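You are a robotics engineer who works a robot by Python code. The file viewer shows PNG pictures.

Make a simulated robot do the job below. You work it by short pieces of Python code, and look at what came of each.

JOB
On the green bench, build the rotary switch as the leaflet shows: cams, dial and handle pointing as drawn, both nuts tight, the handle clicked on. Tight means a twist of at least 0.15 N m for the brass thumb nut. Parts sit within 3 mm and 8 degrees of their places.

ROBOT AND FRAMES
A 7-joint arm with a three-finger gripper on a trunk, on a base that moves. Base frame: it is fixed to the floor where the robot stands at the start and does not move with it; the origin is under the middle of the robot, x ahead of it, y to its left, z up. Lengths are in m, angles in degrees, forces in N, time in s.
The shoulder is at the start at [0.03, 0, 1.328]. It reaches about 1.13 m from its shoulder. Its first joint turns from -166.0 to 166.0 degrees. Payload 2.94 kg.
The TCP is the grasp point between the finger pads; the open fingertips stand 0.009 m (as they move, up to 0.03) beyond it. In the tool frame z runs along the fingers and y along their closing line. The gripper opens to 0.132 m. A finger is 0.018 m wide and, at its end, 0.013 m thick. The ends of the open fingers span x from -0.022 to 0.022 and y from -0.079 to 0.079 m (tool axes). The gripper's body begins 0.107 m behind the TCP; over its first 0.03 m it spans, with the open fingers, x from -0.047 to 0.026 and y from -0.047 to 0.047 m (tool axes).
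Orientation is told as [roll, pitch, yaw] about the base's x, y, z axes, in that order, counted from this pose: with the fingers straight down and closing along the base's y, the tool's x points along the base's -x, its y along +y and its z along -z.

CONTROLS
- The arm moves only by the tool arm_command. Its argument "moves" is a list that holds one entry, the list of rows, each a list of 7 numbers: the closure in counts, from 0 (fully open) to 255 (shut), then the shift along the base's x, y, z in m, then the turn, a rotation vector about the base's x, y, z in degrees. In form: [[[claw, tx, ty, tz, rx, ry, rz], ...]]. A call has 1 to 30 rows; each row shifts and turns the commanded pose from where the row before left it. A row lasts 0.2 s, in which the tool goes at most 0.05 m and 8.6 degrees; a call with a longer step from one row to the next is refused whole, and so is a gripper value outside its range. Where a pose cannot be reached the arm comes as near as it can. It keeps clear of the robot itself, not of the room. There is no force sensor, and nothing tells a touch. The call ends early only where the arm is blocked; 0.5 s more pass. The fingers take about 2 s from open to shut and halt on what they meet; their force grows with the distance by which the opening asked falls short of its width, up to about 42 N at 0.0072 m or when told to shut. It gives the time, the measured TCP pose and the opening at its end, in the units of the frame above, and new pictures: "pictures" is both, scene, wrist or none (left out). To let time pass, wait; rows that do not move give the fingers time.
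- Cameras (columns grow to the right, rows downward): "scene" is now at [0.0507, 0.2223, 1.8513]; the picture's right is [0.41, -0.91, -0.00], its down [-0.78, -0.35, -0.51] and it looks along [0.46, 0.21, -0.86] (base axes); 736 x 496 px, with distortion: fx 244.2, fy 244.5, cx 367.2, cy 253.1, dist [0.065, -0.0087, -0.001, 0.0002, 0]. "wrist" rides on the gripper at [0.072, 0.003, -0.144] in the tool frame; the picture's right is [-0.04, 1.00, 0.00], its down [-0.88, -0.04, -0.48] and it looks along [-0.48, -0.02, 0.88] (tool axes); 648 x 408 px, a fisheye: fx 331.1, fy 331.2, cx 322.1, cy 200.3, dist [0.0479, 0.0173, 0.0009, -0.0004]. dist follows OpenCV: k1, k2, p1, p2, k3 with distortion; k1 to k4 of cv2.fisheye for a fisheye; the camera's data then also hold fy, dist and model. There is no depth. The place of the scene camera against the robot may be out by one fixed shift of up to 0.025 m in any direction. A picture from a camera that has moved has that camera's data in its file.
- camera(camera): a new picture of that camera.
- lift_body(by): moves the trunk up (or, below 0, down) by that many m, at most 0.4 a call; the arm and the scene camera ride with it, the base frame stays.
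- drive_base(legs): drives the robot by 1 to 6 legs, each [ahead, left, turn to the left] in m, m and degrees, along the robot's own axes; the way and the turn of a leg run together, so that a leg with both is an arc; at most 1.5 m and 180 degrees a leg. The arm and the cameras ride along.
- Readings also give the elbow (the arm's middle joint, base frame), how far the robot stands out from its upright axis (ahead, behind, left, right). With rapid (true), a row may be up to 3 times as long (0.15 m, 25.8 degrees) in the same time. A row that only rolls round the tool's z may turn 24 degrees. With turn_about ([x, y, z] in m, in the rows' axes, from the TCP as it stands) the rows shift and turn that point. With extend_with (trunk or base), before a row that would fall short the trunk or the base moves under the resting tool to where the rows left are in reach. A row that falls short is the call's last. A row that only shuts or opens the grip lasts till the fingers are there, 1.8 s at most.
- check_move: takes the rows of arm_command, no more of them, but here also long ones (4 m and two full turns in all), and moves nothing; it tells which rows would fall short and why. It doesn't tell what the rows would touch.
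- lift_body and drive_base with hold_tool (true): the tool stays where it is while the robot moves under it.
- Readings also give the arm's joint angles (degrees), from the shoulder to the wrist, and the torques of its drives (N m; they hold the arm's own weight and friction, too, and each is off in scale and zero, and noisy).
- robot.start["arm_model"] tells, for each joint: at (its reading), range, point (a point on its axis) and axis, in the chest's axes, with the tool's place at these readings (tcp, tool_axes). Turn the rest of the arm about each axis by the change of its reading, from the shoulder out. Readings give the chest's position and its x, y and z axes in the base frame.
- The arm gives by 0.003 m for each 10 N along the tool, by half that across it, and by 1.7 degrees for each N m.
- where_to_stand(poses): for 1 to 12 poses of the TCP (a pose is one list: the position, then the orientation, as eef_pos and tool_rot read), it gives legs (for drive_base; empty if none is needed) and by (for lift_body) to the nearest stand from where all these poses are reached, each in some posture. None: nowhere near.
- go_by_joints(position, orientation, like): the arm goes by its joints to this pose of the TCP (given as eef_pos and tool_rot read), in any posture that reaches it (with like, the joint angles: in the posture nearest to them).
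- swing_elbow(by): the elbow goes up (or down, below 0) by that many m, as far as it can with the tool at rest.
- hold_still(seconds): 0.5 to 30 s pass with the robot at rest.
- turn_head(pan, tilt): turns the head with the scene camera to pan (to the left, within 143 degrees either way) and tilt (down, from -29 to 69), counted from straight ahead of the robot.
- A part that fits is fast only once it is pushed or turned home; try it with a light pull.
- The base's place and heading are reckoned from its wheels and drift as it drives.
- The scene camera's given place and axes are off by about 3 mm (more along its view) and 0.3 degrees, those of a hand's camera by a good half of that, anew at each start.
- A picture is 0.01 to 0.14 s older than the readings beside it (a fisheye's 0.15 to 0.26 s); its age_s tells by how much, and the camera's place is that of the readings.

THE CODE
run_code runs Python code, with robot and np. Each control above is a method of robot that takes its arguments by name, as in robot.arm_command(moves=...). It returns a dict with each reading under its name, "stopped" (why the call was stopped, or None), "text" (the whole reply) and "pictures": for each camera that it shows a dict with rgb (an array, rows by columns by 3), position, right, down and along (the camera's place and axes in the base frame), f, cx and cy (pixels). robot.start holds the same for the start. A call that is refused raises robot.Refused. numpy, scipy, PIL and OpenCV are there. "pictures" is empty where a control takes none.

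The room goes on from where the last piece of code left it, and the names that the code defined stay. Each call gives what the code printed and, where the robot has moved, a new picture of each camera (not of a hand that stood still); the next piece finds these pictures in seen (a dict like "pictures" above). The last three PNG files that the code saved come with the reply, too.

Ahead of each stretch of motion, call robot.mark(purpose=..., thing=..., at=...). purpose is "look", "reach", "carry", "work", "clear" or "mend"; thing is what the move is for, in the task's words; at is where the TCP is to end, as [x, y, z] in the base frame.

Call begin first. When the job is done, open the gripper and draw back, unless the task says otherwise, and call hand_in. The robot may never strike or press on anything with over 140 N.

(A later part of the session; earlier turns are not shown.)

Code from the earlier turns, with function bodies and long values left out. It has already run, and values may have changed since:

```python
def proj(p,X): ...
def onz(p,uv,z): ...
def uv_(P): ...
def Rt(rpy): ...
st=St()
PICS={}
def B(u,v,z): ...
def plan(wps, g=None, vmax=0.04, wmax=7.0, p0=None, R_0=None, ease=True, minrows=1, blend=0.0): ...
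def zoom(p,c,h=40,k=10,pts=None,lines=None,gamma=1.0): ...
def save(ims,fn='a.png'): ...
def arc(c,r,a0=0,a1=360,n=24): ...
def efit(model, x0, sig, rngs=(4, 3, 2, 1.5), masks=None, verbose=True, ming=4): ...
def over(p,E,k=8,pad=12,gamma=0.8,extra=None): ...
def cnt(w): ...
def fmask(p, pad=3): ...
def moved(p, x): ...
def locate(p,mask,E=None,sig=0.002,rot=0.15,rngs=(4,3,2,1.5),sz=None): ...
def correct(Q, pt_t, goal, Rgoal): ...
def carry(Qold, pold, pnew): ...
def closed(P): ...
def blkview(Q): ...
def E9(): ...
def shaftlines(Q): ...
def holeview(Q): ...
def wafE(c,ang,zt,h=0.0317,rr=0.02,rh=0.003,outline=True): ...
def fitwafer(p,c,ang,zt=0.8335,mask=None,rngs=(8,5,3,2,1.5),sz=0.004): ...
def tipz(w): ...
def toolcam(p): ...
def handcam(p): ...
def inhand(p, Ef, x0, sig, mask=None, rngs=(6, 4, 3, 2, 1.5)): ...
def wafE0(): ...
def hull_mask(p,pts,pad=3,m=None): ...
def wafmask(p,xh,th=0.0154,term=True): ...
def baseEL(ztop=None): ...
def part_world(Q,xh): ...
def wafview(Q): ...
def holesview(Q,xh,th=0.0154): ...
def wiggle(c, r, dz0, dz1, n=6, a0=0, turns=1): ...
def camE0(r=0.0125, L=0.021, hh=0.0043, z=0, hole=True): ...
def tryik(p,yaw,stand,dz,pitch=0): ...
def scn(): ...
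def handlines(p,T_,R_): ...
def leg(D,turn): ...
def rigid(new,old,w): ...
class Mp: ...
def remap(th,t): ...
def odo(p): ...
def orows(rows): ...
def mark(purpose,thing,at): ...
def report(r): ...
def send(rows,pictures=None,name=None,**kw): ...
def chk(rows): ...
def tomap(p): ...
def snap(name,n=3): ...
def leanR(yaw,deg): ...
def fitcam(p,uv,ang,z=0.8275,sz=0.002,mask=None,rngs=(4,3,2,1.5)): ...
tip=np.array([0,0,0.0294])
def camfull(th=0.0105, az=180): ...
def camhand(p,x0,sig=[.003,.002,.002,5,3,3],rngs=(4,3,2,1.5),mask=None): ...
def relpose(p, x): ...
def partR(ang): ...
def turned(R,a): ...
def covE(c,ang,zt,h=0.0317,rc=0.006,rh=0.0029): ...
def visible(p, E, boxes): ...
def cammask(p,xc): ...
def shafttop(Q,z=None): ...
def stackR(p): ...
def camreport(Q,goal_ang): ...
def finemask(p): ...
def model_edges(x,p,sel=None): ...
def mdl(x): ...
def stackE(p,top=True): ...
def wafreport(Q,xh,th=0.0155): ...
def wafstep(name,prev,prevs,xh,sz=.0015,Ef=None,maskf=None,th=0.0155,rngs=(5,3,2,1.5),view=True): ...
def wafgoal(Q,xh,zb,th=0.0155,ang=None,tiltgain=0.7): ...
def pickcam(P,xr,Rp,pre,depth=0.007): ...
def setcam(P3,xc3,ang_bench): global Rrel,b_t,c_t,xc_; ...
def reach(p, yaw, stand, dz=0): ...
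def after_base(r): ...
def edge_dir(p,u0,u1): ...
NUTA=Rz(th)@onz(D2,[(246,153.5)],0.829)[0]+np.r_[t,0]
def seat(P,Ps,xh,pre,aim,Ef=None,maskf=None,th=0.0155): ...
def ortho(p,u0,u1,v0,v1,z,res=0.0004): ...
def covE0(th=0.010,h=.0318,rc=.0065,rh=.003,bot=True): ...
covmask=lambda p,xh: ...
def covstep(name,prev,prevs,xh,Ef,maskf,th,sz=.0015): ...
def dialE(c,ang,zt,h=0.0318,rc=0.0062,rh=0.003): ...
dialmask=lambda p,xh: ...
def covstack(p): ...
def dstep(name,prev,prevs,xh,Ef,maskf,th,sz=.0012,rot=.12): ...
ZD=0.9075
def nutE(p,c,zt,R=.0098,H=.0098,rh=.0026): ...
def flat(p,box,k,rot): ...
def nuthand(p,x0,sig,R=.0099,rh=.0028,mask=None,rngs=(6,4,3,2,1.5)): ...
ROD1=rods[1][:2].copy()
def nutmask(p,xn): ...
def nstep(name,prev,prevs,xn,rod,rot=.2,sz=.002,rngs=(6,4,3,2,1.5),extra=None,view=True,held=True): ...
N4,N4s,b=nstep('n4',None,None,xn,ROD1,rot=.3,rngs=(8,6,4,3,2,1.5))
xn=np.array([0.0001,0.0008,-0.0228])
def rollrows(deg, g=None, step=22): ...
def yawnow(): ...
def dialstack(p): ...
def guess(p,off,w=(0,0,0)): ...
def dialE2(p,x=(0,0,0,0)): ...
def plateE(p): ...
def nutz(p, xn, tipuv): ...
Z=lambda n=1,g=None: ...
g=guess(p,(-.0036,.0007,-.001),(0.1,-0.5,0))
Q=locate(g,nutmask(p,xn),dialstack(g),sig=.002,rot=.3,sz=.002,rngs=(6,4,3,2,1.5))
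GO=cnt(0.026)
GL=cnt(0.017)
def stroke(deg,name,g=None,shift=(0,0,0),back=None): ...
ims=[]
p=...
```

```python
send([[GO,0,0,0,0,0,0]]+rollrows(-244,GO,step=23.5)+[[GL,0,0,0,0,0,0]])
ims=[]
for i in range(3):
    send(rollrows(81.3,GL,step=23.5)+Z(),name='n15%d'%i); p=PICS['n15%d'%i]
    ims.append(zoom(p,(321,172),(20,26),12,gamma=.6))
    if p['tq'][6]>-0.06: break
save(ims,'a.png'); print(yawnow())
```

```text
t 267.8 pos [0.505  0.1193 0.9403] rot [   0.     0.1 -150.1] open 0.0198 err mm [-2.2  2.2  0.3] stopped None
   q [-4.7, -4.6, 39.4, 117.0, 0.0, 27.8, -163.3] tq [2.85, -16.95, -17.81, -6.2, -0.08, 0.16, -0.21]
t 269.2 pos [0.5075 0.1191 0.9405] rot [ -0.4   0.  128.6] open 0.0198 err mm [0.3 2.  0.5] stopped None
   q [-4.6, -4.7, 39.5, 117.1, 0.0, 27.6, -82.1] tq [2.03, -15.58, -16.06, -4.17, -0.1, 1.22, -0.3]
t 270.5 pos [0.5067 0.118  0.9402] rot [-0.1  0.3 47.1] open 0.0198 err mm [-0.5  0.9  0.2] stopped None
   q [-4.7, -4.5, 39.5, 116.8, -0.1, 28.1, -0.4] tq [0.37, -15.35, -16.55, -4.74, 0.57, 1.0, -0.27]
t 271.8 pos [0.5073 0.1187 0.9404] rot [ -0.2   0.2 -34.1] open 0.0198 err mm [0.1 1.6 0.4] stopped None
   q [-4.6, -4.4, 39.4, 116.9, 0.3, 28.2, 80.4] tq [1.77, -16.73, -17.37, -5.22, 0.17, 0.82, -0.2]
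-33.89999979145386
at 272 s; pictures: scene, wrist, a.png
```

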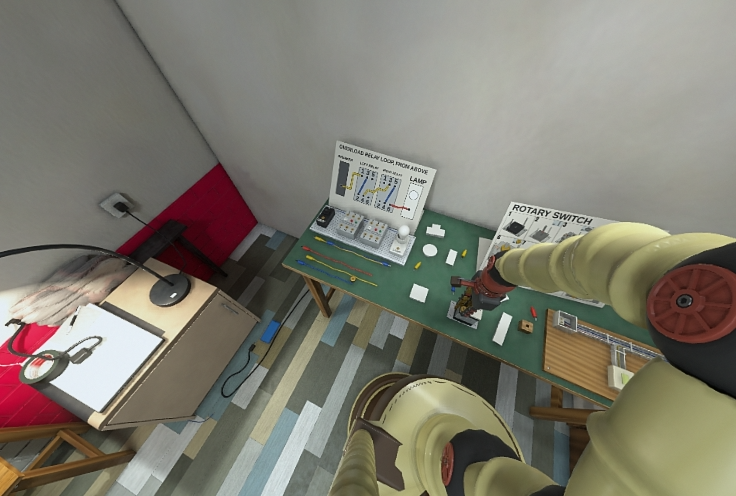

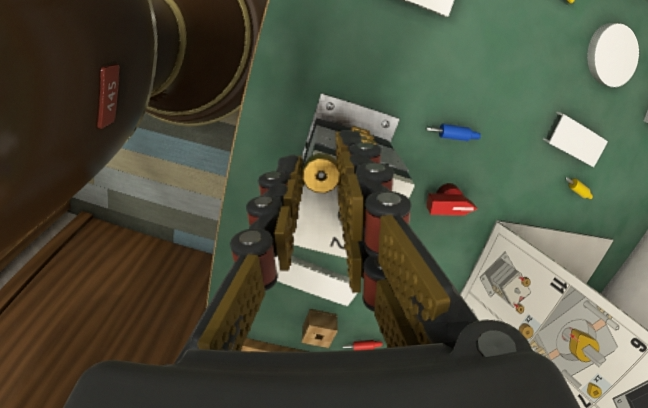

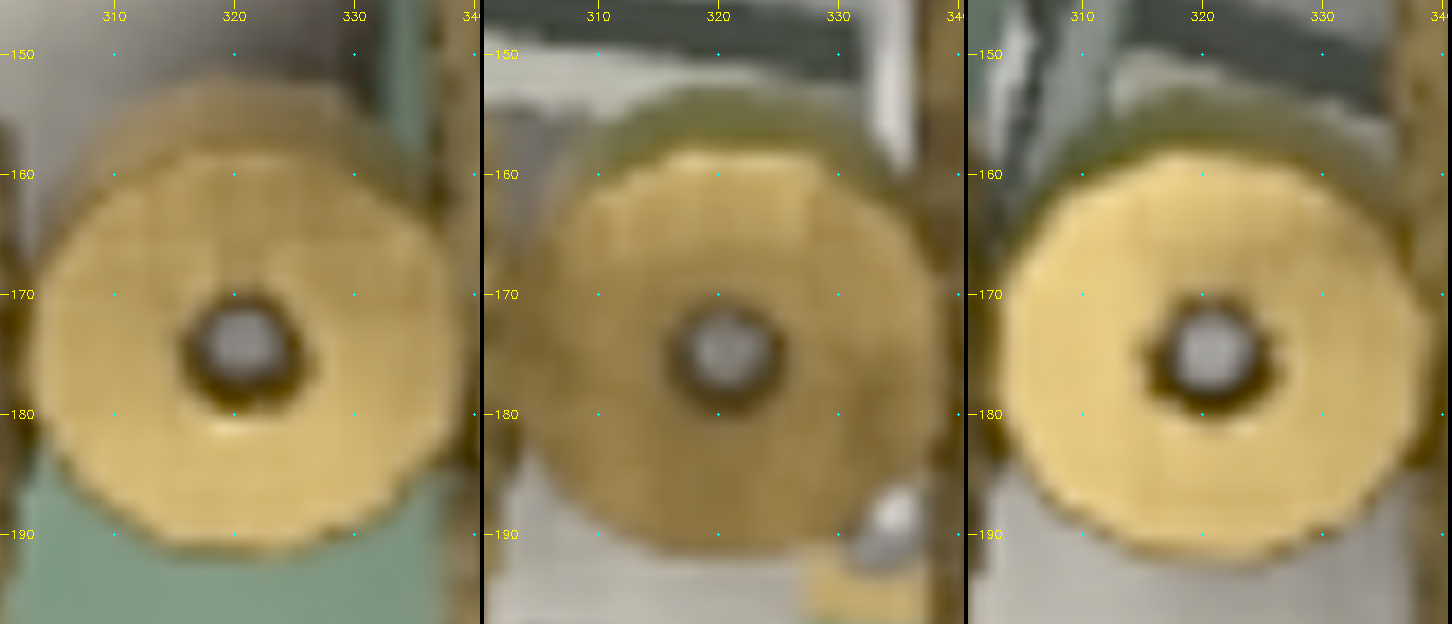

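```python
from scipy.ndimage import map_coordinates
def nutphase(p,x0=(0.0008,0.0008,-0.0225),ret=False):
    x2,q,E=None,handcam(p),None
    def Ef(x): return np.concatenate([arc(x[:3],.0099,0,360,28),arc(x[:3],.0028,n=10)])
    x=efit(lambda x:[(q,Ef(x))],x0,[.001,.001,.0003],rngs=(3,2,1.5),masks=[fmask(p,0)],verbose=False)
    im=p['rgb'].astype(float); ch=im[...,0]*1.0-im[...,2]*0.7
    A=np.radians(np.r_[np.arange(-62,62,2.),np.arange(118,242,2.)]); rs=np.arange(.0085,.0116,.00005); R=[]
    for a in A:
        P=proj(q,np.c_[x[0]+rs*np.cos(a),x[1]+rs*np.sin(a),np.full(len(rs),x[2])]); v=map_coordinates(ch,[P[:,1],P[:,0]],order=3)
        g=-np.gradient(v); g=np.maximum(g,0)**2; R.append((g*rs).sum()/(g.sum()+1e-9))
    R=np.array(R); out=[]
    for N in (10,12,14,16):
        M=np.c_[np.cos(N*A),np.sin(N*A),np.ones(len(A)),np.cos(A),np.sin(A),np.cos(2*A),np.sin(2*A)]; c=np.linalg.lstsq(M,R,rcond=None)[0]
        out.append((N,round(np.hypot(c[0],c[1])*1000,3),round(np.degrees(np.arctan2(c[1],c[0]))/N,1)))
    return x.round(4),out
for k in ['n3','n4','n5','n6','n7','n8','n9','n10','n11','n12','n13','n14','n150','n151','n152']:
    print(k,*nutphase(PICS[k]),PICS[k]['open'],PICS[k]['tq'][6])
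```

```text
n3 [-0.0002  0.0008 -0.0225] [(10, np.float64(0.059), np.float64(-17.4)), (12, np.float64(0.112), np.float64(-14.4)), (14, np.float64(0.017), np.float64(12.1)), (16, np.float64(0.037), np.float64(-1.7))] 0.0197 -0.13
n4 [ 0.0001  0.0007 -0.0225] [(10, np.float64(0.046), np.float64(-0.0)), (12, np.float64(0.051), np.float64(-11.8)), (14, np.float64(0.03), np.float64(-7.1)), (16, np.float64(0.064), np.float64(-0.1))] 0.0197 -0.19
n5 [ 0.0001  0.0008 -0.0225] [(10, np.float64(0.036), np.float64(-3.1)), (12, np.float64(0.079), np.float64(-11.5)), (14, np.float64(0.028), np.float64(-11.9)), (16, np.float64(0.056), np.float64(1.1))] 0.0197 -0.15
n6 [ 0.0002  0.0007 -0.0225] [(10, np.float64(0.079), np.float64(-2.6)), (12, np.float64(0.088), np.float64(-13.4)), (14, np.float64(0.099), np.float64(-11.6)), (16, np.float64(0.052), np.float64(-2.0))] 0.0197 -0.2
n7 [ 0.0005  0.0008 -0.0225] [(10, np.float64(0.017), np.float64(-5.6)), (12, np.float64(0.123), np.float64(-13.2)), (14, np.float64(0.082), np.float64(-11.5)), (16, np.float64(0.025), np.float64(-1.9))] 0.0197 -0.19
n8 [ 0.0007  0.0008 -0.0226] [(10, np.float64(0.033), np.float64(-7.0)), (12, np.float64(0.106), np.float64(-12.7)), (14, np.float64(0.05), np.float64(12.4)), (16, np.float64(0.04), np.float64(1.7))] 0.0197 -0.17
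n9 [ 0.0007  0.0009 -0.0225] [(10, np.float64(0.047), np.float64(-14.6)), (12, np.float64(0.172), np.float64(-12.0)), (14, np.float64(0.028), np.float64(12.1)), (16, np.float64(0.037), np.float64(2.3))] 0.0193 -0.19
n10 [ 0.0007  0.0007 -0.0225] [(10, np.float64(0.027), np.float64(-11.6)), (12, np.float64(0.111), np.float64(-11.0)), (14, np.float64(0.053), np.float64(-8.3)), (16, np.float64(0.037), np.float64(0.1))] 0.0193 -0.14
n11 [ 0.0015  0.0004 -0.0225] [(10, np.float64(0.02), np.float64(11.4)), (12, np.float64(0.115), np.float64(-14.3)), (14, np.float64(0.074), np.float64(-10.8)), (16, np.float64(0.049), np.float64(-0.4))] 0.0192 -0.23
n12 [ 0.0018  0.0003 -0.0224] [(10, np.float64(0.063), np.float64(12.0)), (12, np.float64(0.047), np.float64(-11.6)), (14, np.float64(0.081), np.float64(-8.9)), (16, np.float64(0.023), np.float64(6.8))] 0.019 -0.24
n13 [ 0.0014  0.0007 -0.0225] [(10, np.float64(0.035), np.float64(14.9)), (12, np.float64(0.123), np.float64(12.5)), (14, np.float64(0.055), np.float64(11.5)), (16, np.float64(0.05), np.float64(-2.4))] 0.0198 -0.23
n14 [ 0.0016  0.0001 -0.0225] [(10, np.float64(0.067), np.float64(4.3)), (12, np.float64(0.13), np.float64(5.3)), (14, np.float64(0.043), np.float64(5.6)), (16, np.float64(0.039), np.float64(-7.1))] 0.0198 -0.12
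n150 [ 0.0007  0.0009 -0.0226] [(10, np.float64(0.04), np.float64(8.6)), (12, np.float64(0.12), np.float64(6.7)), (14, np.float64(0.077), np.float64(6.1)), (16, np.float64(0.034), np.float64(-7.4))] 0.0198 -0.3
n151 [ 0.0008  0.0007 -0.0223] [(10, np.float64(0.127), np.float64(6.1)), (12, np.float64(0.078), np.float64(11.2)), (14, np.float64(0.032), np.float64(6.6)), (16, np.float64(0.069), np.float64(4.8))] 0.0198 -0.27
n152 [ 0.0009  0.0007 -0.0226] [(10, np.float64(0.06), np.float64(3.6)), (12, np.float64(0.102), np.float64(6.8)), (14, np.float64(0.048), np.float64(6.6)), (16, np.float64(0.031), np.float64(-5.8))] 0.0198 -0.2
at 272 s; pictures: none, as the robot has not moved
```

```python
def stroke3(tag,deg,parts=3,shift=(0,0,0),g=None,back=None,stop=-0.06):
    g=GL if g is None else g; back=deg if back is None else back
    rows=[[GO,0,0,0,0,0,0]]
    if np.any(shift): rows+=[[GO,*np.round(shift,6),0,0,0]]
    send(rows+rollrows(-back,GO,step=23.5)+[[g,0,0,0,0,0,0]],name=tag+'s')
    print(nutphase(PICS[tag+'s'])[1][1])
    ims=[zoom(PICS[tag+'s'],(321,172),(20,26),9,gamma=.6)]
    for i in range(parts):
        send(rollrows(deg/parts,g,step=23.5)+Z(),name=tag+str(i)); p=PICS[tag+str(i)]
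        ims.append(zoom(p,(321,172),(20,26),9,gamma=.6)); print(nutphase(p)[1][1])
        if p['tq'][6]>stop: break
    save(ims,'a.png'); print('yaw',yawnow())
stroke3('n16',244,shift=B(0,0.0005,-0.0003))
```

```text
t 276.1 pos [0.5061 0.1184 0.9391] rot [  -0.1    0.1 -149.7] open 0.0198 err mm [-1.5  1.  -0.6] stopped None
   q [-4.6, -4.3, 39.0, 117.3, 0.3, 27.4, -164.0] tq [3.22, -16.66, -16.78, -5.25, -0.14, 0.43, -0.23]
(12, np.float64(0.099), np.float64(3.4))
t 277.5 pos [0.5071 0.1194 0.9401] rot [ -0.2   0.1 128.8] open 0.0198 err mm [-0.5  2.   0.4] stopped None
   q [-4.6, -4.3, 39.1, 117.2, -0.1, 27.6, -82.1] tq [3.62, -15.81, -16.98, -4.5, -0.32, 1.35, -0.2]
(12, np.float64(0.132), np.float64(3.0))
t 278.8 pos [0.5078 0.1178 0.9391] rot [-0.1  0.3 47.6] open 0.0194 err mm [ 0.2  0.4 -0.6] stopped None
   q [-4.7, -4.1, 39.1, 116.9, -0.3, 28.1, -0.4] tq [0.89, -17.23, -18.41, -6.69, 0.27, 0.21, -0.22]
(12, np.float64(0.048), np.float64(3.5))
t 280.1 pos [0.507  0.1187 0.9403] rot [ -0.3   0.  -33.8] open 0.0199 err mm [-0.6  1.3  0.6] stopped None
   q [-4.6, -4.1, 39.2, 116.9, 0.0, 28.1, 80.5] tq [2.78, -18.07, -19.03, -8.01, -0.06, -0.45, -0.19]
(12, np.float64(0.109), np.float64(6.2))
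yaw -33.900000791453834
at 280 s; pictures: scene, wrist, a.png
```

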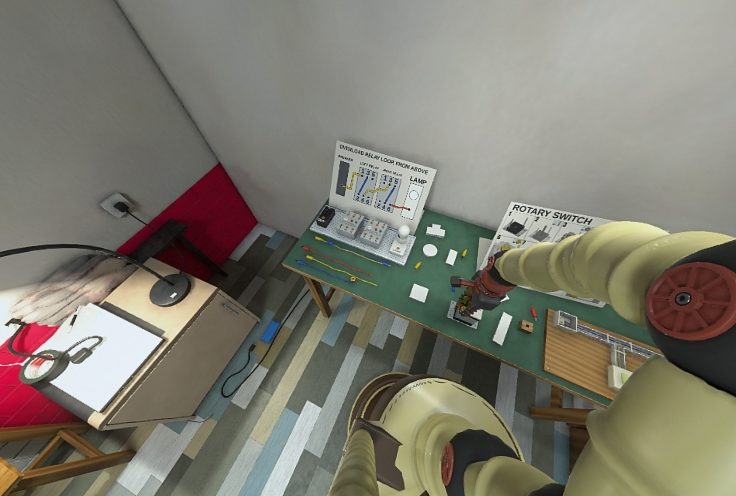

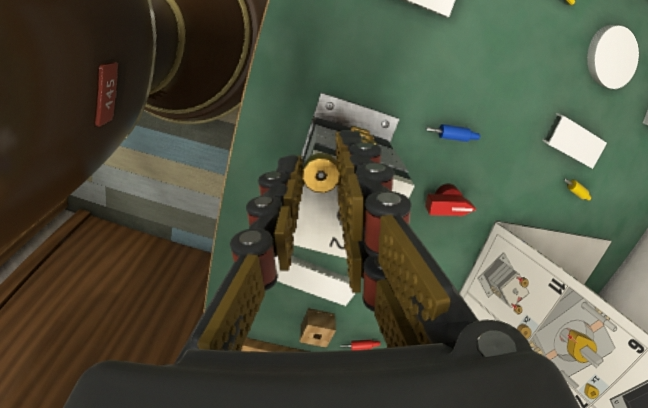

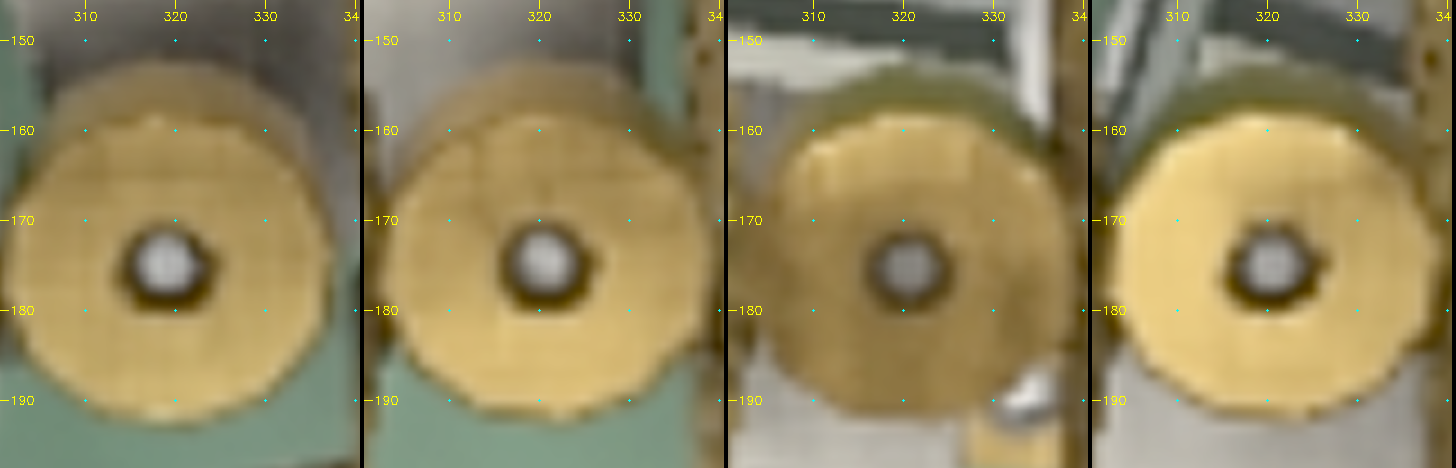

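```python
def tipdepth(p):
    q=handcam(p)
    def Ef(x): return np.concatenate([arc(x[:3],.0099,-65,65,16),arc(x[:3],.0099,115,245,16)])
    x=efit(lambda x:[(q,Ef(x))],(0.0008,0.0007,-0.0225),[.001,.001,.0001],rngs=(3,2,1.5),verbose=False)
    c=proj(q,[x])[0]; im=p['rgb'].astype(float)[...,2]
    yy,xx=np.mgrid[:408,:648]; m=np.hypot(xx-c[0],yy-c[1]+1)<5.2
    w=np.clip(im-(im[m].max()*0.7+im[m].min()*0.3),0,None)*m; t=np.array([(w*xx).sum(),(w*yy).sum()])/w.sum()
    return c.round(2),(t-c).round(2)
for k in ['n9','n10','n11','n12','n13','n14','n150','n151','n152','n16s','n160','n161','n162']: print(k,*tipdepth(PICS[k]))
```

```text
n9 [321.76 174.96] [-0.62 -2.5 ]
n10 [320.71 175.02] [ 0.05 -2.35]
n11 [320.14 176.41] [ 0.34 -2.02]
n12 [320.16 176.87] [ 0.3  -1.82]
n13 [320.8  176.12] [-0.26 -1.57]
n14 [319.56 176.75] [ 0.19 -1.03]
n150 [321.2  174.95] [-0.46 -0.96]
n151 [321.19 175.65] [-0.8  -0.88]
n152 [320.77 175.36] [-0.1  -0.57]
n16s [319.03 175.67] [-0.08 -0.79]
n160 [320.83 175.23] [ 0.02 -0.86]
n161 [320.98 175.46] [-0.27 -0.31]
n162 [320.6  175.07] [-0.19 -0.04]
at 280 s; pictures: none, as the robot has not moved
```

```python
stroke3('n17',244,shift=B(-0.0002,0,-0.0004))
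for k in ['n17s','n170','n171','n172']:
    if k in PICS: print(k,*tipdepth(PICS[k]))
```

```text
t 284.4 pos [0.5064 0.1181 0.9398] rot [   0.     0.3 -149.9] open 0.0199 err mm [-1.1  0.5  0.5] stopped None
   q [-4.8, -4.3, 39.3, 117.1, -0.2, 27.5, -163.1] tq [1.2, -16.4, -18.08, -6.97, 0.11, 0.04, -0.14]
(12, np.float64(0.124), np.float64(3.2))
t 285.8 pos [0.5068 0.118  0.9396] rot [  0.2   0.6 128.9] open 0.0199 err mm [-0.7  0.4  0.3] stopped None
   q [-5.1, -4.1, 39.4, 116.7, -1.1, 28.1, -80.8] tq [0.75, -16.81, -18.36, -7.04, 0.34, 0.3, -0.22]
(12, np.float64(0.137), np.float64(-0.8))
t 287.3 pos [0.5065 0.1177 0.94  ] rot [-0.   0.4 47.4] open 0.0199 err mm [-1.   0.1  0.7] stopped None
   q [-4.7, -4.2, 39.4, 116.6, 0.0, 28.2, -0.8] tq [2.43, -16.83, -18.1, -7.41, 0.1, -0.21, -0.21]
(12, np.float64(0.113), np.float64(-1.8))
t 288.6 pos [0.507  0.1189 0.9406] rot [ -0.3   0.  -33.9] open 0.0191 err mm [-0.5  1.3  1.3] stopped None
   q [-4.7, -4.1, 39.3, 116.7, 0.0, 28.4, 80.6] tq [1.73, -18.1, -18.97, -7.42, 0.4, -0.21, -0.18]
(12, np.float64(0.079), np.float64(-3.9))
yaw -33.90000179145381
n17s [320.77 175.82] [-0.02 -0.51]
n170 [320.19 175.44] [ 0.06 -0.06]
n171 [319.45 175.29] [ 0.17 -0.1 ]
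n172 [320.63 174.6 ] [0.05 0.03]
at 289 s; pictures: scene, wrist, a.png
```

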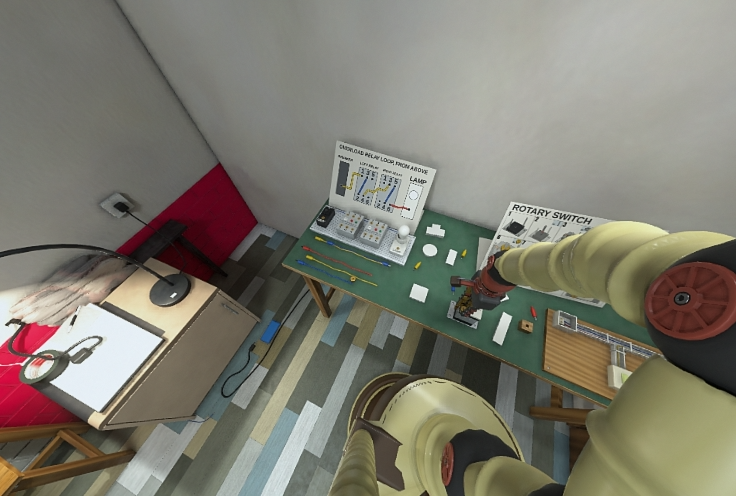

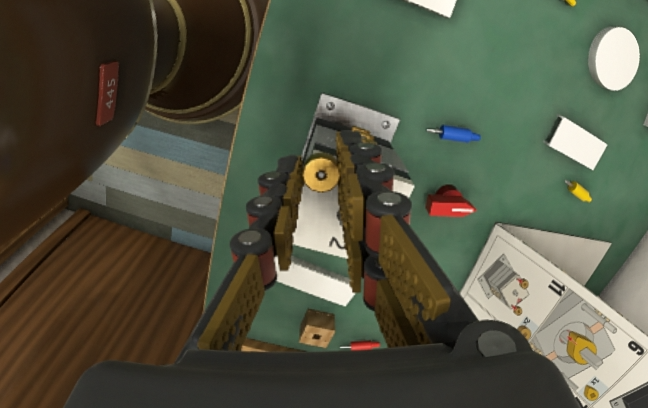

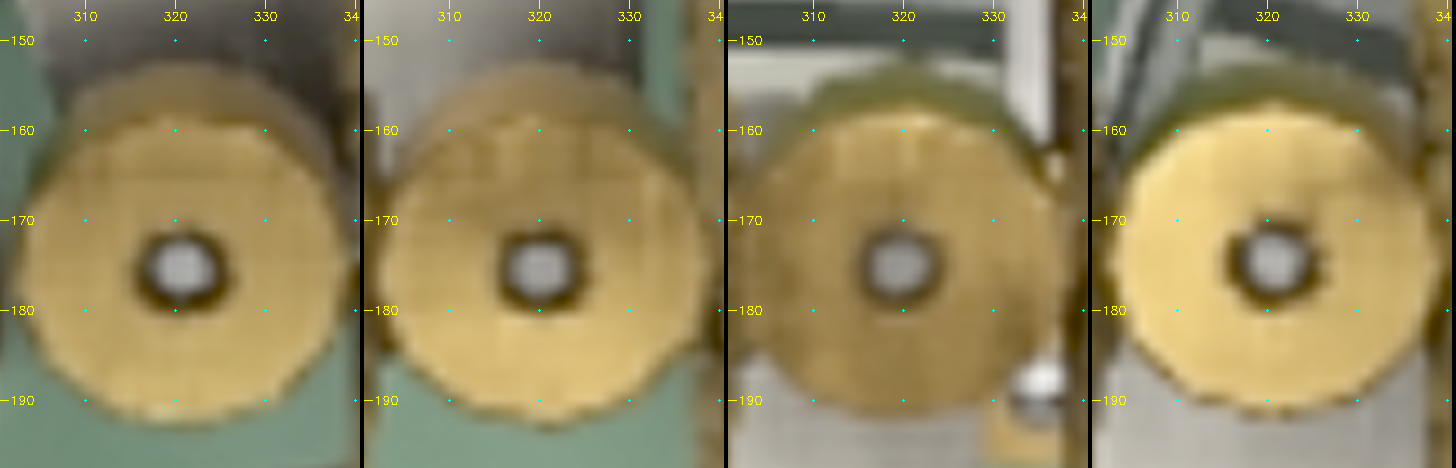

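```python
stroke3('n18',244,shift=B(0,0,-0.0003))
for k in ['n18s','n180','n181','n182']:
    if k in PICS: print(k,*tipdepth(PICS[k]))
```

```text
t 292.9 pos [0.5065 0.1199 0.9389] rot [   0.1    0.  -149.8] open 0.0198 err mm [-1.   2.3 -0.1] stopped None
   q [-4.6, -4.0, 39.0, 117.2, 0.0, 27.5, -163.6] tq [2.24, -17.71, -18.06, -6.33, -0.1, 0.22, -0.14]
(12, np.float64(0.097), np.float64(-1.2))
t 294.3 pos [0.5073 0.1182 0.9381] rot [ -0.1   0.1 128.8] open 0.0198 err mm [-0.2  0.6 -0.9] stopped None
   q [-4.7, -3.9, 39.0, 117.1, -0.1, 27.6, -82.1] tq [1.16, -16.59, -17.1, -6.07, 0.17, -0.07, -0.11]
(12, np.float64(0.118), np.float64(14.4))
t 295.7 pos [0.5074 0.1181 0.9382] rot [-0.5  0.4 47.4] open 0.0198 err mm [-0.1  0.5 -0.8] stopped None
   q [-4.8, -3.7, 39.0, 116.8, -0.7, 28.2, 0.1] tq [0.81, -16.06, -17.62, -6.91, 0.4, 0.13, -0.22]
(12, np.float64(0.105), np.float64(0.7))
t 297.0 pos [0.5063 0.1179 0.9394] rot [ -0.5  -0.1 -34.1] open 0.0193 err mm [-1.2  0.3  0.4] stopped None
   q [-4.7, -3.7, 38.9, 116.8, -0.1, 28.3, 80.8] tq [0.96, -16.81, -18.84, -8.28, 0.43, -0.7, -0.1]
(12, np.float64(0.1), np.float64(-3.3))
yaw -33.90000279145379
n18s [320.07 176.27] [ 0.07 -0.47]
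n180 [320.63 176.22] [-0.04 -0.4 ]
n181 [321.52 175.27] [-0.41 -0.28]
n182 [320.8  174.92] [0.06 0.21]
at 297 s; pictures: scene, wrist, a.png
```

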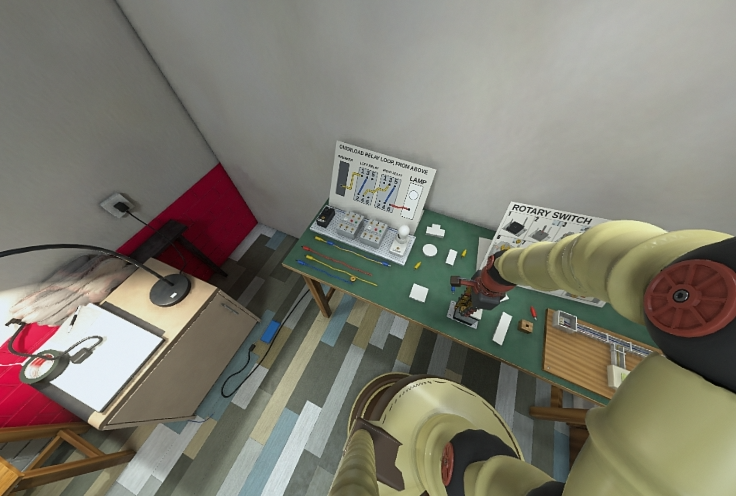

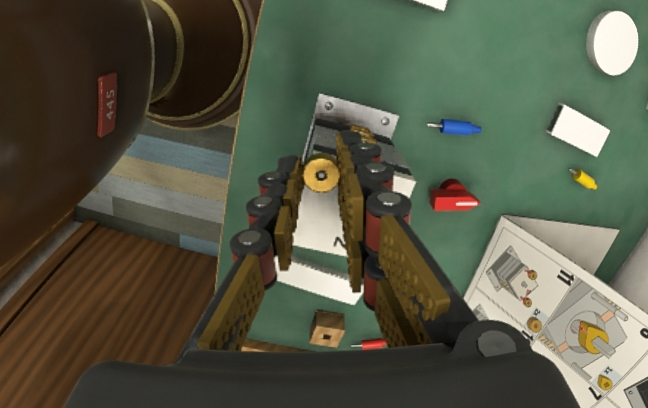

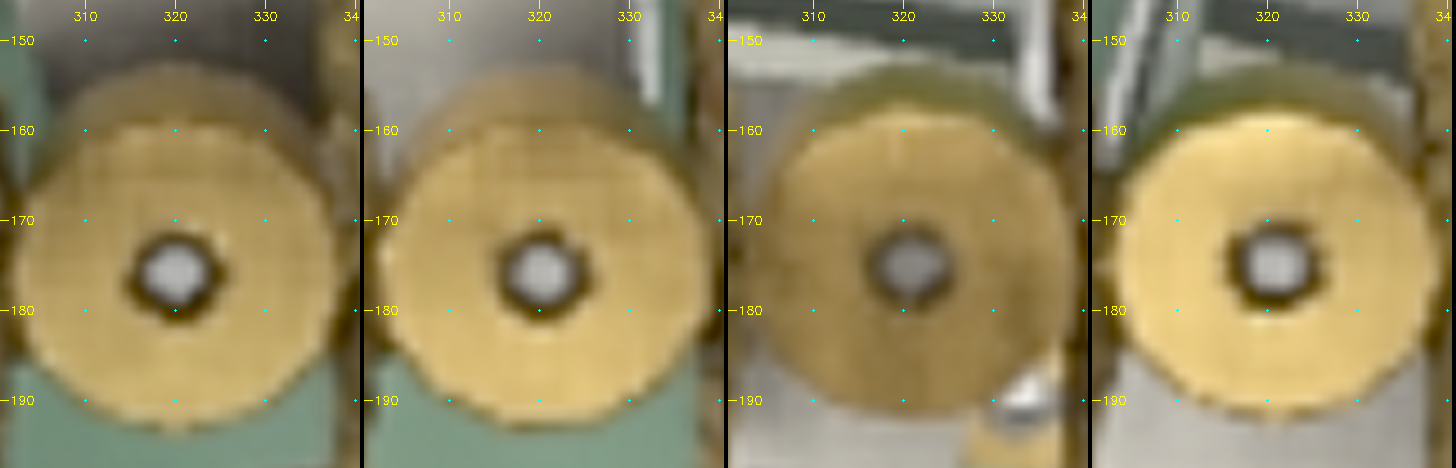

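```python
GF=cnt(0.0145)
send([[GO,0,0,0,0,0,0]]+rollrows(-90,GO,step=23.5)+[[GF,0,0,0,0,0,0]],name='n19s')
print(nutphase(PICS['n19s'])[1][1])
for i in range(2):
    send(rollrows(5,GF)+rollrows(5,GF),name='n19%d'%i); p=PICS['n19%d'%i]; print(nutphase(p)[1][1],tipdepth(p))
    if p['tq'][6]>0.1: break
```

```text
t 300.4 pos [0.508  0.1183 0.9389] rot [-0.3  0.3 56.2] open 0.0193 err mm [ 0.5  0.7 -0.1] stopped None
   q [-4.9, -3.7, 38.9, 116.9, -0.8, 28.1, -8.5] tq [-0.04, -16.98, -18.13, -6.27, 0.6, 0.48, -0.19]
(12, np.float64(0.139), np.float64(-3.2))
t 301.1 pos [0.5076 0.1179 0.939 ] rot [-0.3  0.4 46.1] open 0.0193 err mm [ 0.1  0.3 -0. ] stopped None
   q [-4.8, -3.8, 38.9, 116.9, -0.5, 28.0, 1.0] tq [1.57, -16.82, -18.5, -7.16, 0.6, 0.24, -0.09]
(12, np.float64(0.135), np.float64(13.1)) (array([321.11, 176.  ]), array([-0.42, -0.21]))
t 301.9 pos [0.5054 0.1181 0.9381] rot [-0.4  0.3 36.4] open 0.0193 err mm [-2.1  0.5 -0.9] stopped None
   q [-4.9, -3.8, 38.9, 116.9, -0.6, 28.1, 10.9] tq [1.2, -17.25, -18.61, -7.2, 0.35, -0.03, -0.11]
(12, np.float64(0.15), np.float64(-10.5)) (array([320.58, 176.25]), array([-0.03,  0.36]))
at 302 s; pictures: scene, wrist
```

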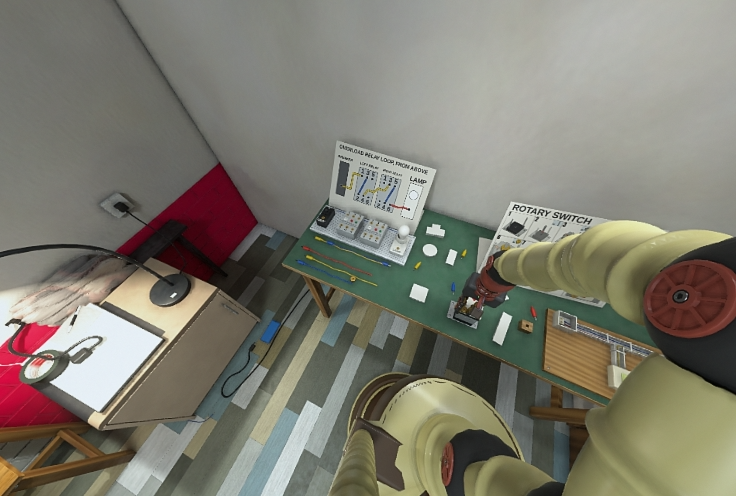

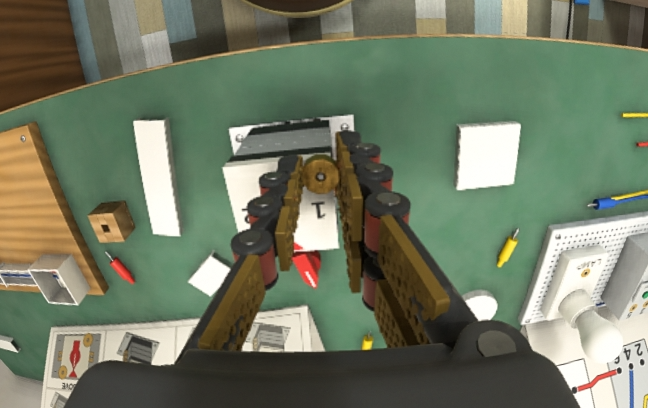

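```python
send([[255,0,0,0,0,0,0]],name='n20s'); print(nutphase(PICS['n20s'])[1][1])
send(rollrows(12,255)+rollrows(12,255),name='n200'); p=PICS['n200']; print(nutphase(p)[1][1],tipdepth(p),yawnow())
r=robot.hold_still(seconds=0.5); report(r); snap('n201'); print(nutphase(PICS['n201'])[1][1])
```

```text
t 302.5 pos [0.5054 0.118  0.9381] rot [-0.2  0.1 36.2] open 0.0193 err mm [-2.1  0.4 -0.9] stopped None
   q [-4.7, -3.9, 39.0, 117.1, -0.3, 27.8, 11.0] tq [2.63, -18.29, -19.07, -7.89, -0.09, -0.45, -0.02]
(12, np.float64(0.138), np.float64(-8.7))
t 303.3 pos [0.5055 0.1183 0.9381] rot [-0.2  0.4 12.8] open 0.0193 err mm [-2.   0.7 -0.9] stopped None
   q [-4.6, -3.7, 38.9, 116.8, 0.1, 28.3, 33.5] tq [3.34, -17.45, -19.25, -8.21, 0.2, -0.23, 0.13]
(12, np.float64(0.062), np.float64(-7.4)) (array([319.98, 176.17]), array([-0.24, -0.01])) 12.099997208546059
t 303.8 pos [0.5055 0.1183 0.9381] rot [-0.3  0.4 12.6] open 0.0193 err mm [-2.   0.7 -0.9] stopped None
   q [-4.6, -3.7, 38.9, 116.8, 0.1, 28.3, 33.8] tq [2.97, -17.61, -19.19, -8.08, -0.2, -0.21, 0.15]
(12, np.float64(0.119), np.float64(-7.7))
at 304 s; pictures: scene, wrist
```

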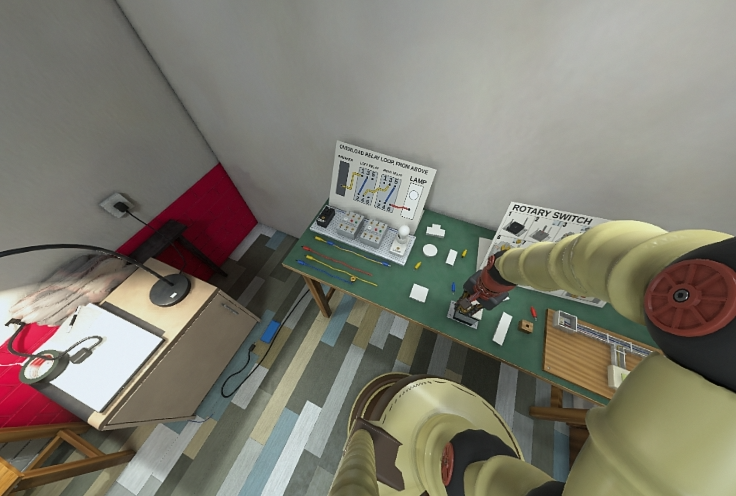

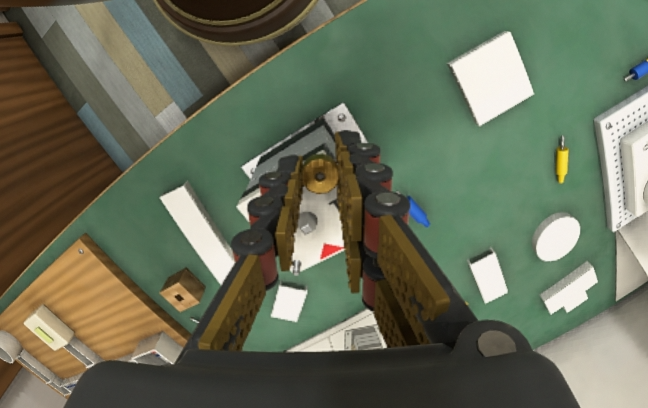

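```python
mark('clear','first thumb nut',st.p+[0,0,0.035])
send([[cnt(0.030),0,0,0,0,0,0]])
send(plan([(st.p+[0,0,0.035],)],vmax=0.018)+Z(),name='n21')
p=PICS['n21']; print(p['tq'][6])
NUT1=np.r_[arc([*ROD1,0.917],.0105,n=16)[:,0],arc([*ROD1,ZD],.0105,n=16)[:,0]]
g=guess(p,(-.0036,.0007,-.001),(0.1,-0.3,0)); N21s=locate(g,hull_mask(g,NUT1,3,fmask(p,2)),dialstack(g),sig=.003,rot=.3,sz=.002,rngs=(6,4,3,2,1.5))
save([over(N21s,dialstack(N21s),6)],'a.png')
print(NUTA,uv_(NUTA))
save([ortho(PICS[k],-0.26,0.0,0.36,0.60,0.824,0.0005) for k in ('d2','c1')]+[ortho(N4s,-0.26,0.0,0.36,0.60,0.824,0.0005)],'b.png')
```

```text
t 304.5 pos [0.5079 0.1187 0.94  ] rot [ 0.1  0.1 12. ] open 0.0304 err mm [0.4 1.1 1. ] stopped None
   q [-4.5, -4.0, 39.0, 117.0, 0.4, 27.8, 34.0] tq [1.39, -17.1, -17.48, -6.37, 0.09, 0.06, -0.16]
t 305.8 pos [0.5062 0.1193 0.9741] rot [ 0.   0.2 12. ] open 0.0304 err mm [-1.3  1.7  0.1] stopped None
   q [-4.6, -6.2, 36.7, 117.9, 0.3, 31.6, 34.3] tq [1.59, -16.48, -17.48, -6.98, 0.06, 0.15, -0.14]
-0.14
fit [ 0.0021  0.0003  0.0002 -0.0762  0.2494 -0.0539] sd [0.0005 0.0004 0.0005 0.1477 0.1871 0.1887] n 47 med px 0.09
tcp [0.5044 0.1199 0.9731] cmd [0.5075 0.1176 0.974 ] true-cmd mm [-3.1  2.3 -0.9] rpy [-0.02  0.14 11.97]
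[0.2267 0.3996 0.829 ] [-0.146   0.4356]
at 306 s; pictures: scene, wrist, a.png, b.png
```

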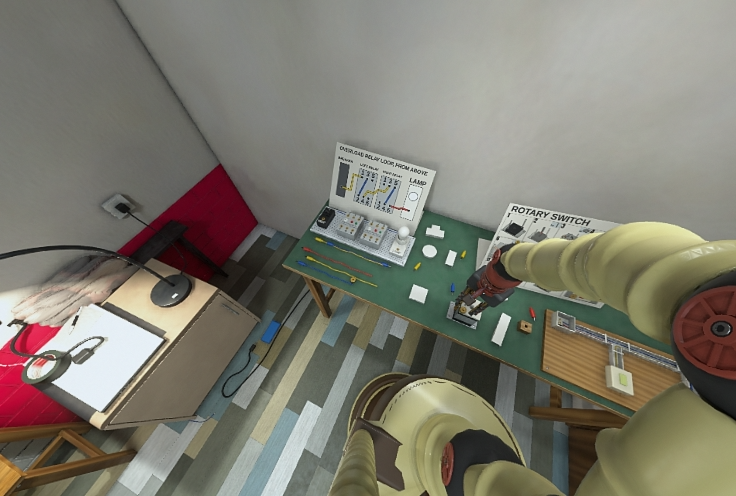

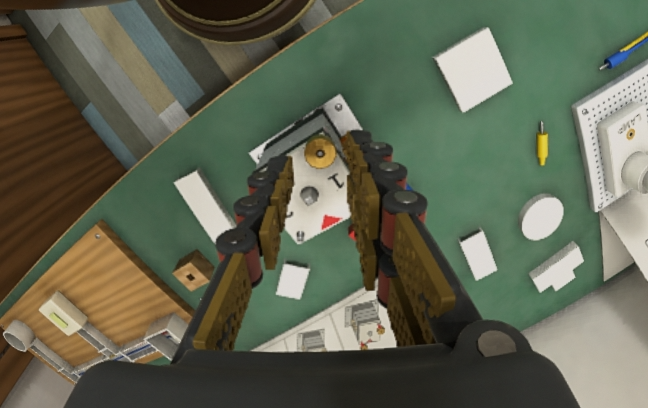

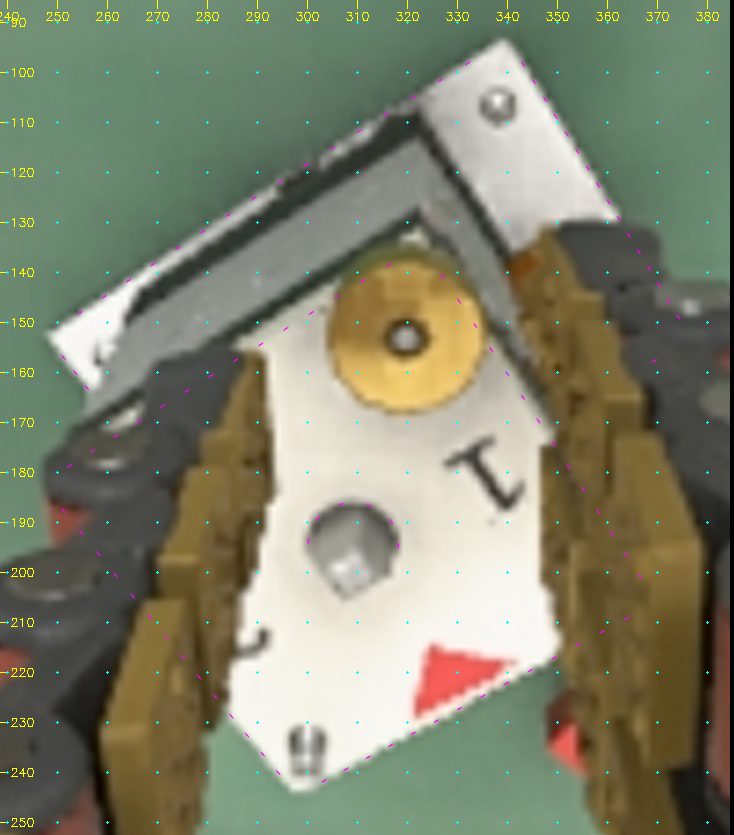

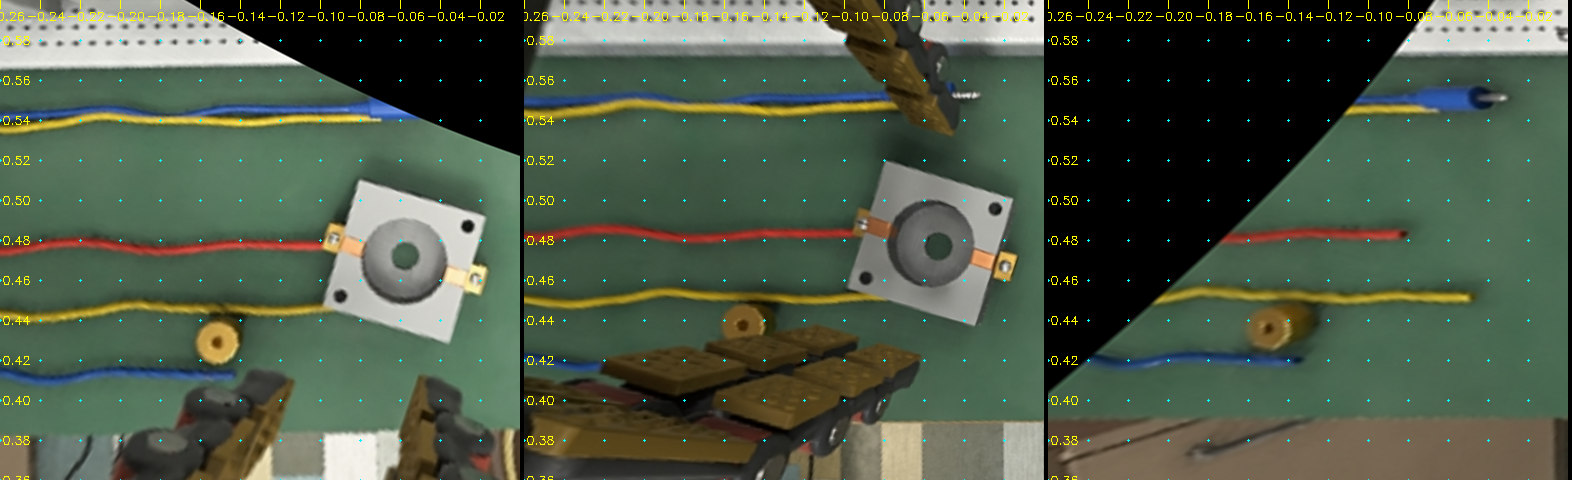

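```python
NA=B(-0.147,0.436,0)[:2]; Rp=Rt([0,0,42])
goal=np.r_[NA,0.886]+np.array([0.001,0,0])
rows=plan([(B(0.16,0.45,0.965),Rt([0,0,20]),cnt(0.032)),(B(-0.11,0.437,0.92),Rp),(goal,)],blend=1.2,vmax=0.042)
print(len(rows)); assert chk(rows)
mark('reach','second thumb nut',np.r_[NA,0.852])
send(rows+Z(1,cnt(0.032)),name='m1')
M1=PICS['m1']
def nutfit(p,c,zt,sz=.002,rngs=(8,5,3,2,1.5)):
    Ef=lambda x:np.concatenate([arc(x[:3],.0099,0,360,28),arc(x[:3],.0028,n=10)])
    x=efit(lambda x:[(p,Ef(x))],[*c[:2],zt],[.005,.005,sz],rngs=rngs,masks=[fmask(p,1)]); return x,Ef(x)
x,E=nutfit(M1,NA,0.8278); xm1=x
save([over(M1,E,12,pad=22)],'a.png')
```

```text
12
every row is in reach
t 308.7 pos [0.2264 0.4018 0.886 ] rot [-0.4  0.3 42.3] open 0.0316 err mm [-0.9  1.2 -0. ] stopped None
   q [-50.0, 21.6, 34.7, 89.7, -0.1, 34.2, 49.9] tq [1.93, -29.09, -21.17, -7.5, 0.18, 0.09, -0.21]
fit [0.2269 0.4017 0.8316] sd [0.0004 0.0003 0.0012] n 38 med px 0.18
at 309 s; pictures: scene, wrist, a.png
```

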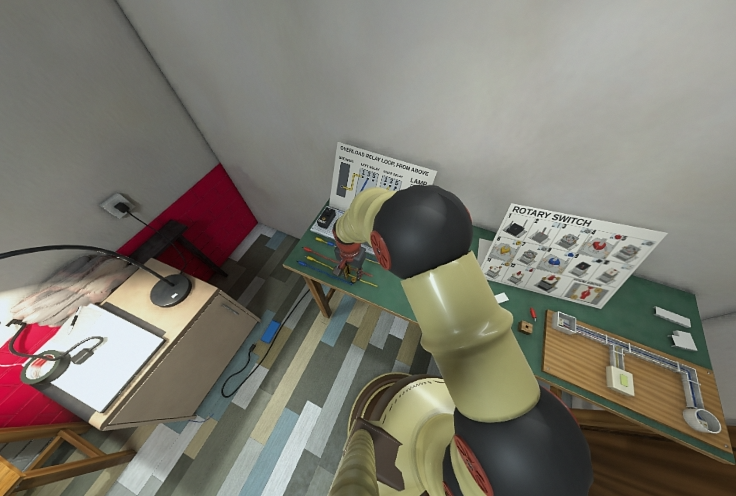

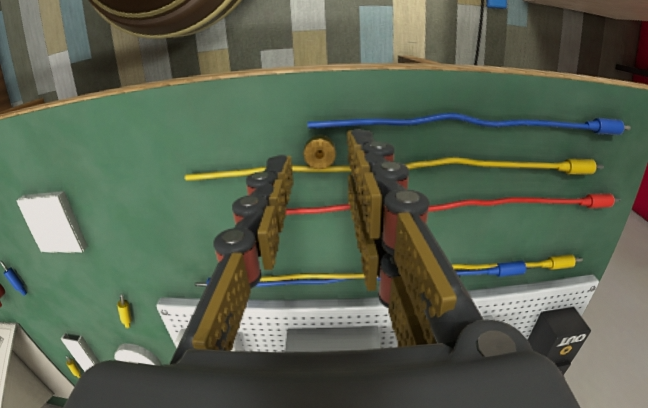

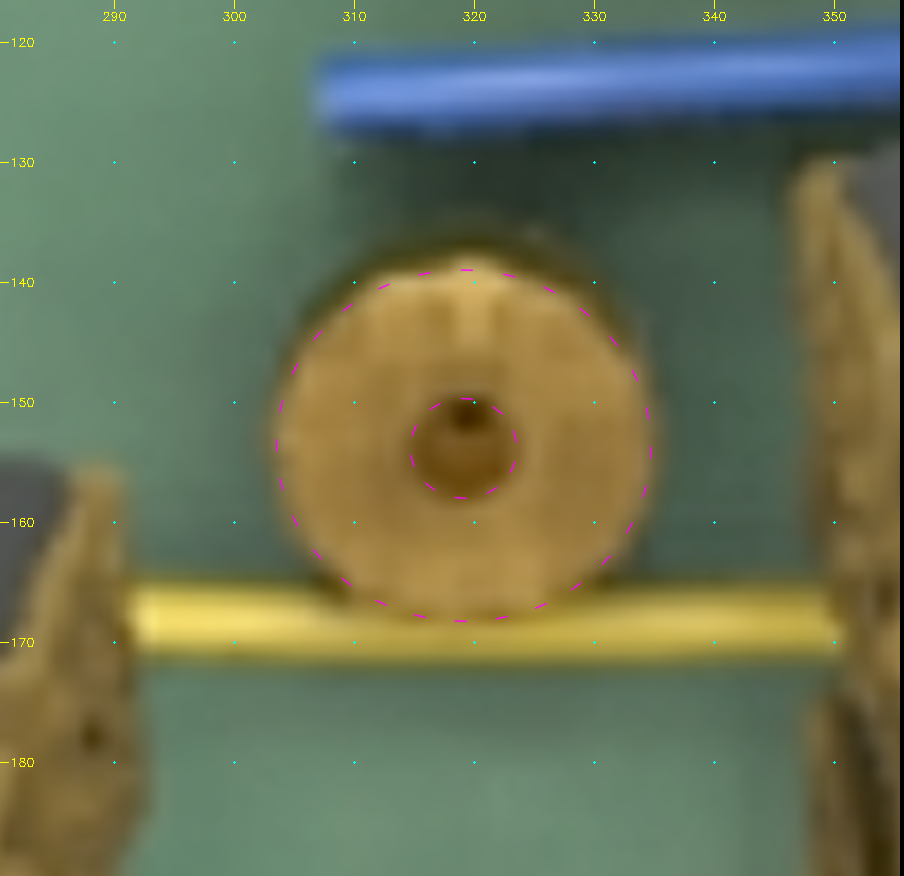

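```python
c=onz(M1,[proj(M1,[xm1])[0]],0.8285)[0]
p_,R_=correct(M1,tip,np.r_[c[:2],0.8282-0.0055],Rp)
send(plan([(p_+[0,0,0.012],R_),(p_,)],vmax=0.01)+Z(),name='m2')
M2=PICS['m2']
xm2,q,E=nuthand(M2,[0,0,-.0234],[.003,.003,.002],mask=fmask(M2,1))
save([over(q,E,12,pad=25)],'a.png')
```

```text
t 310.1 pos [0.229  0.4002 0.8512] rot [ 0.3 -0.3 41.6] open 0.0316 err mm [ 0.3 -0.5 -0.6] stopped None
   q [-49.8, 24.2, 36.5, 88.8, 0.1, 29.8, 50.1] tq [2.27, -29.18, -21.2, -7.37, 0.19, 0.04, -0.2]
fit [-0.0016 -0.0008 -0.02  ] sd [0.0004 0.0001 0.001 ] n 37 med px 0.16
at 310 s; pictures: scene, wrist, a.png
```

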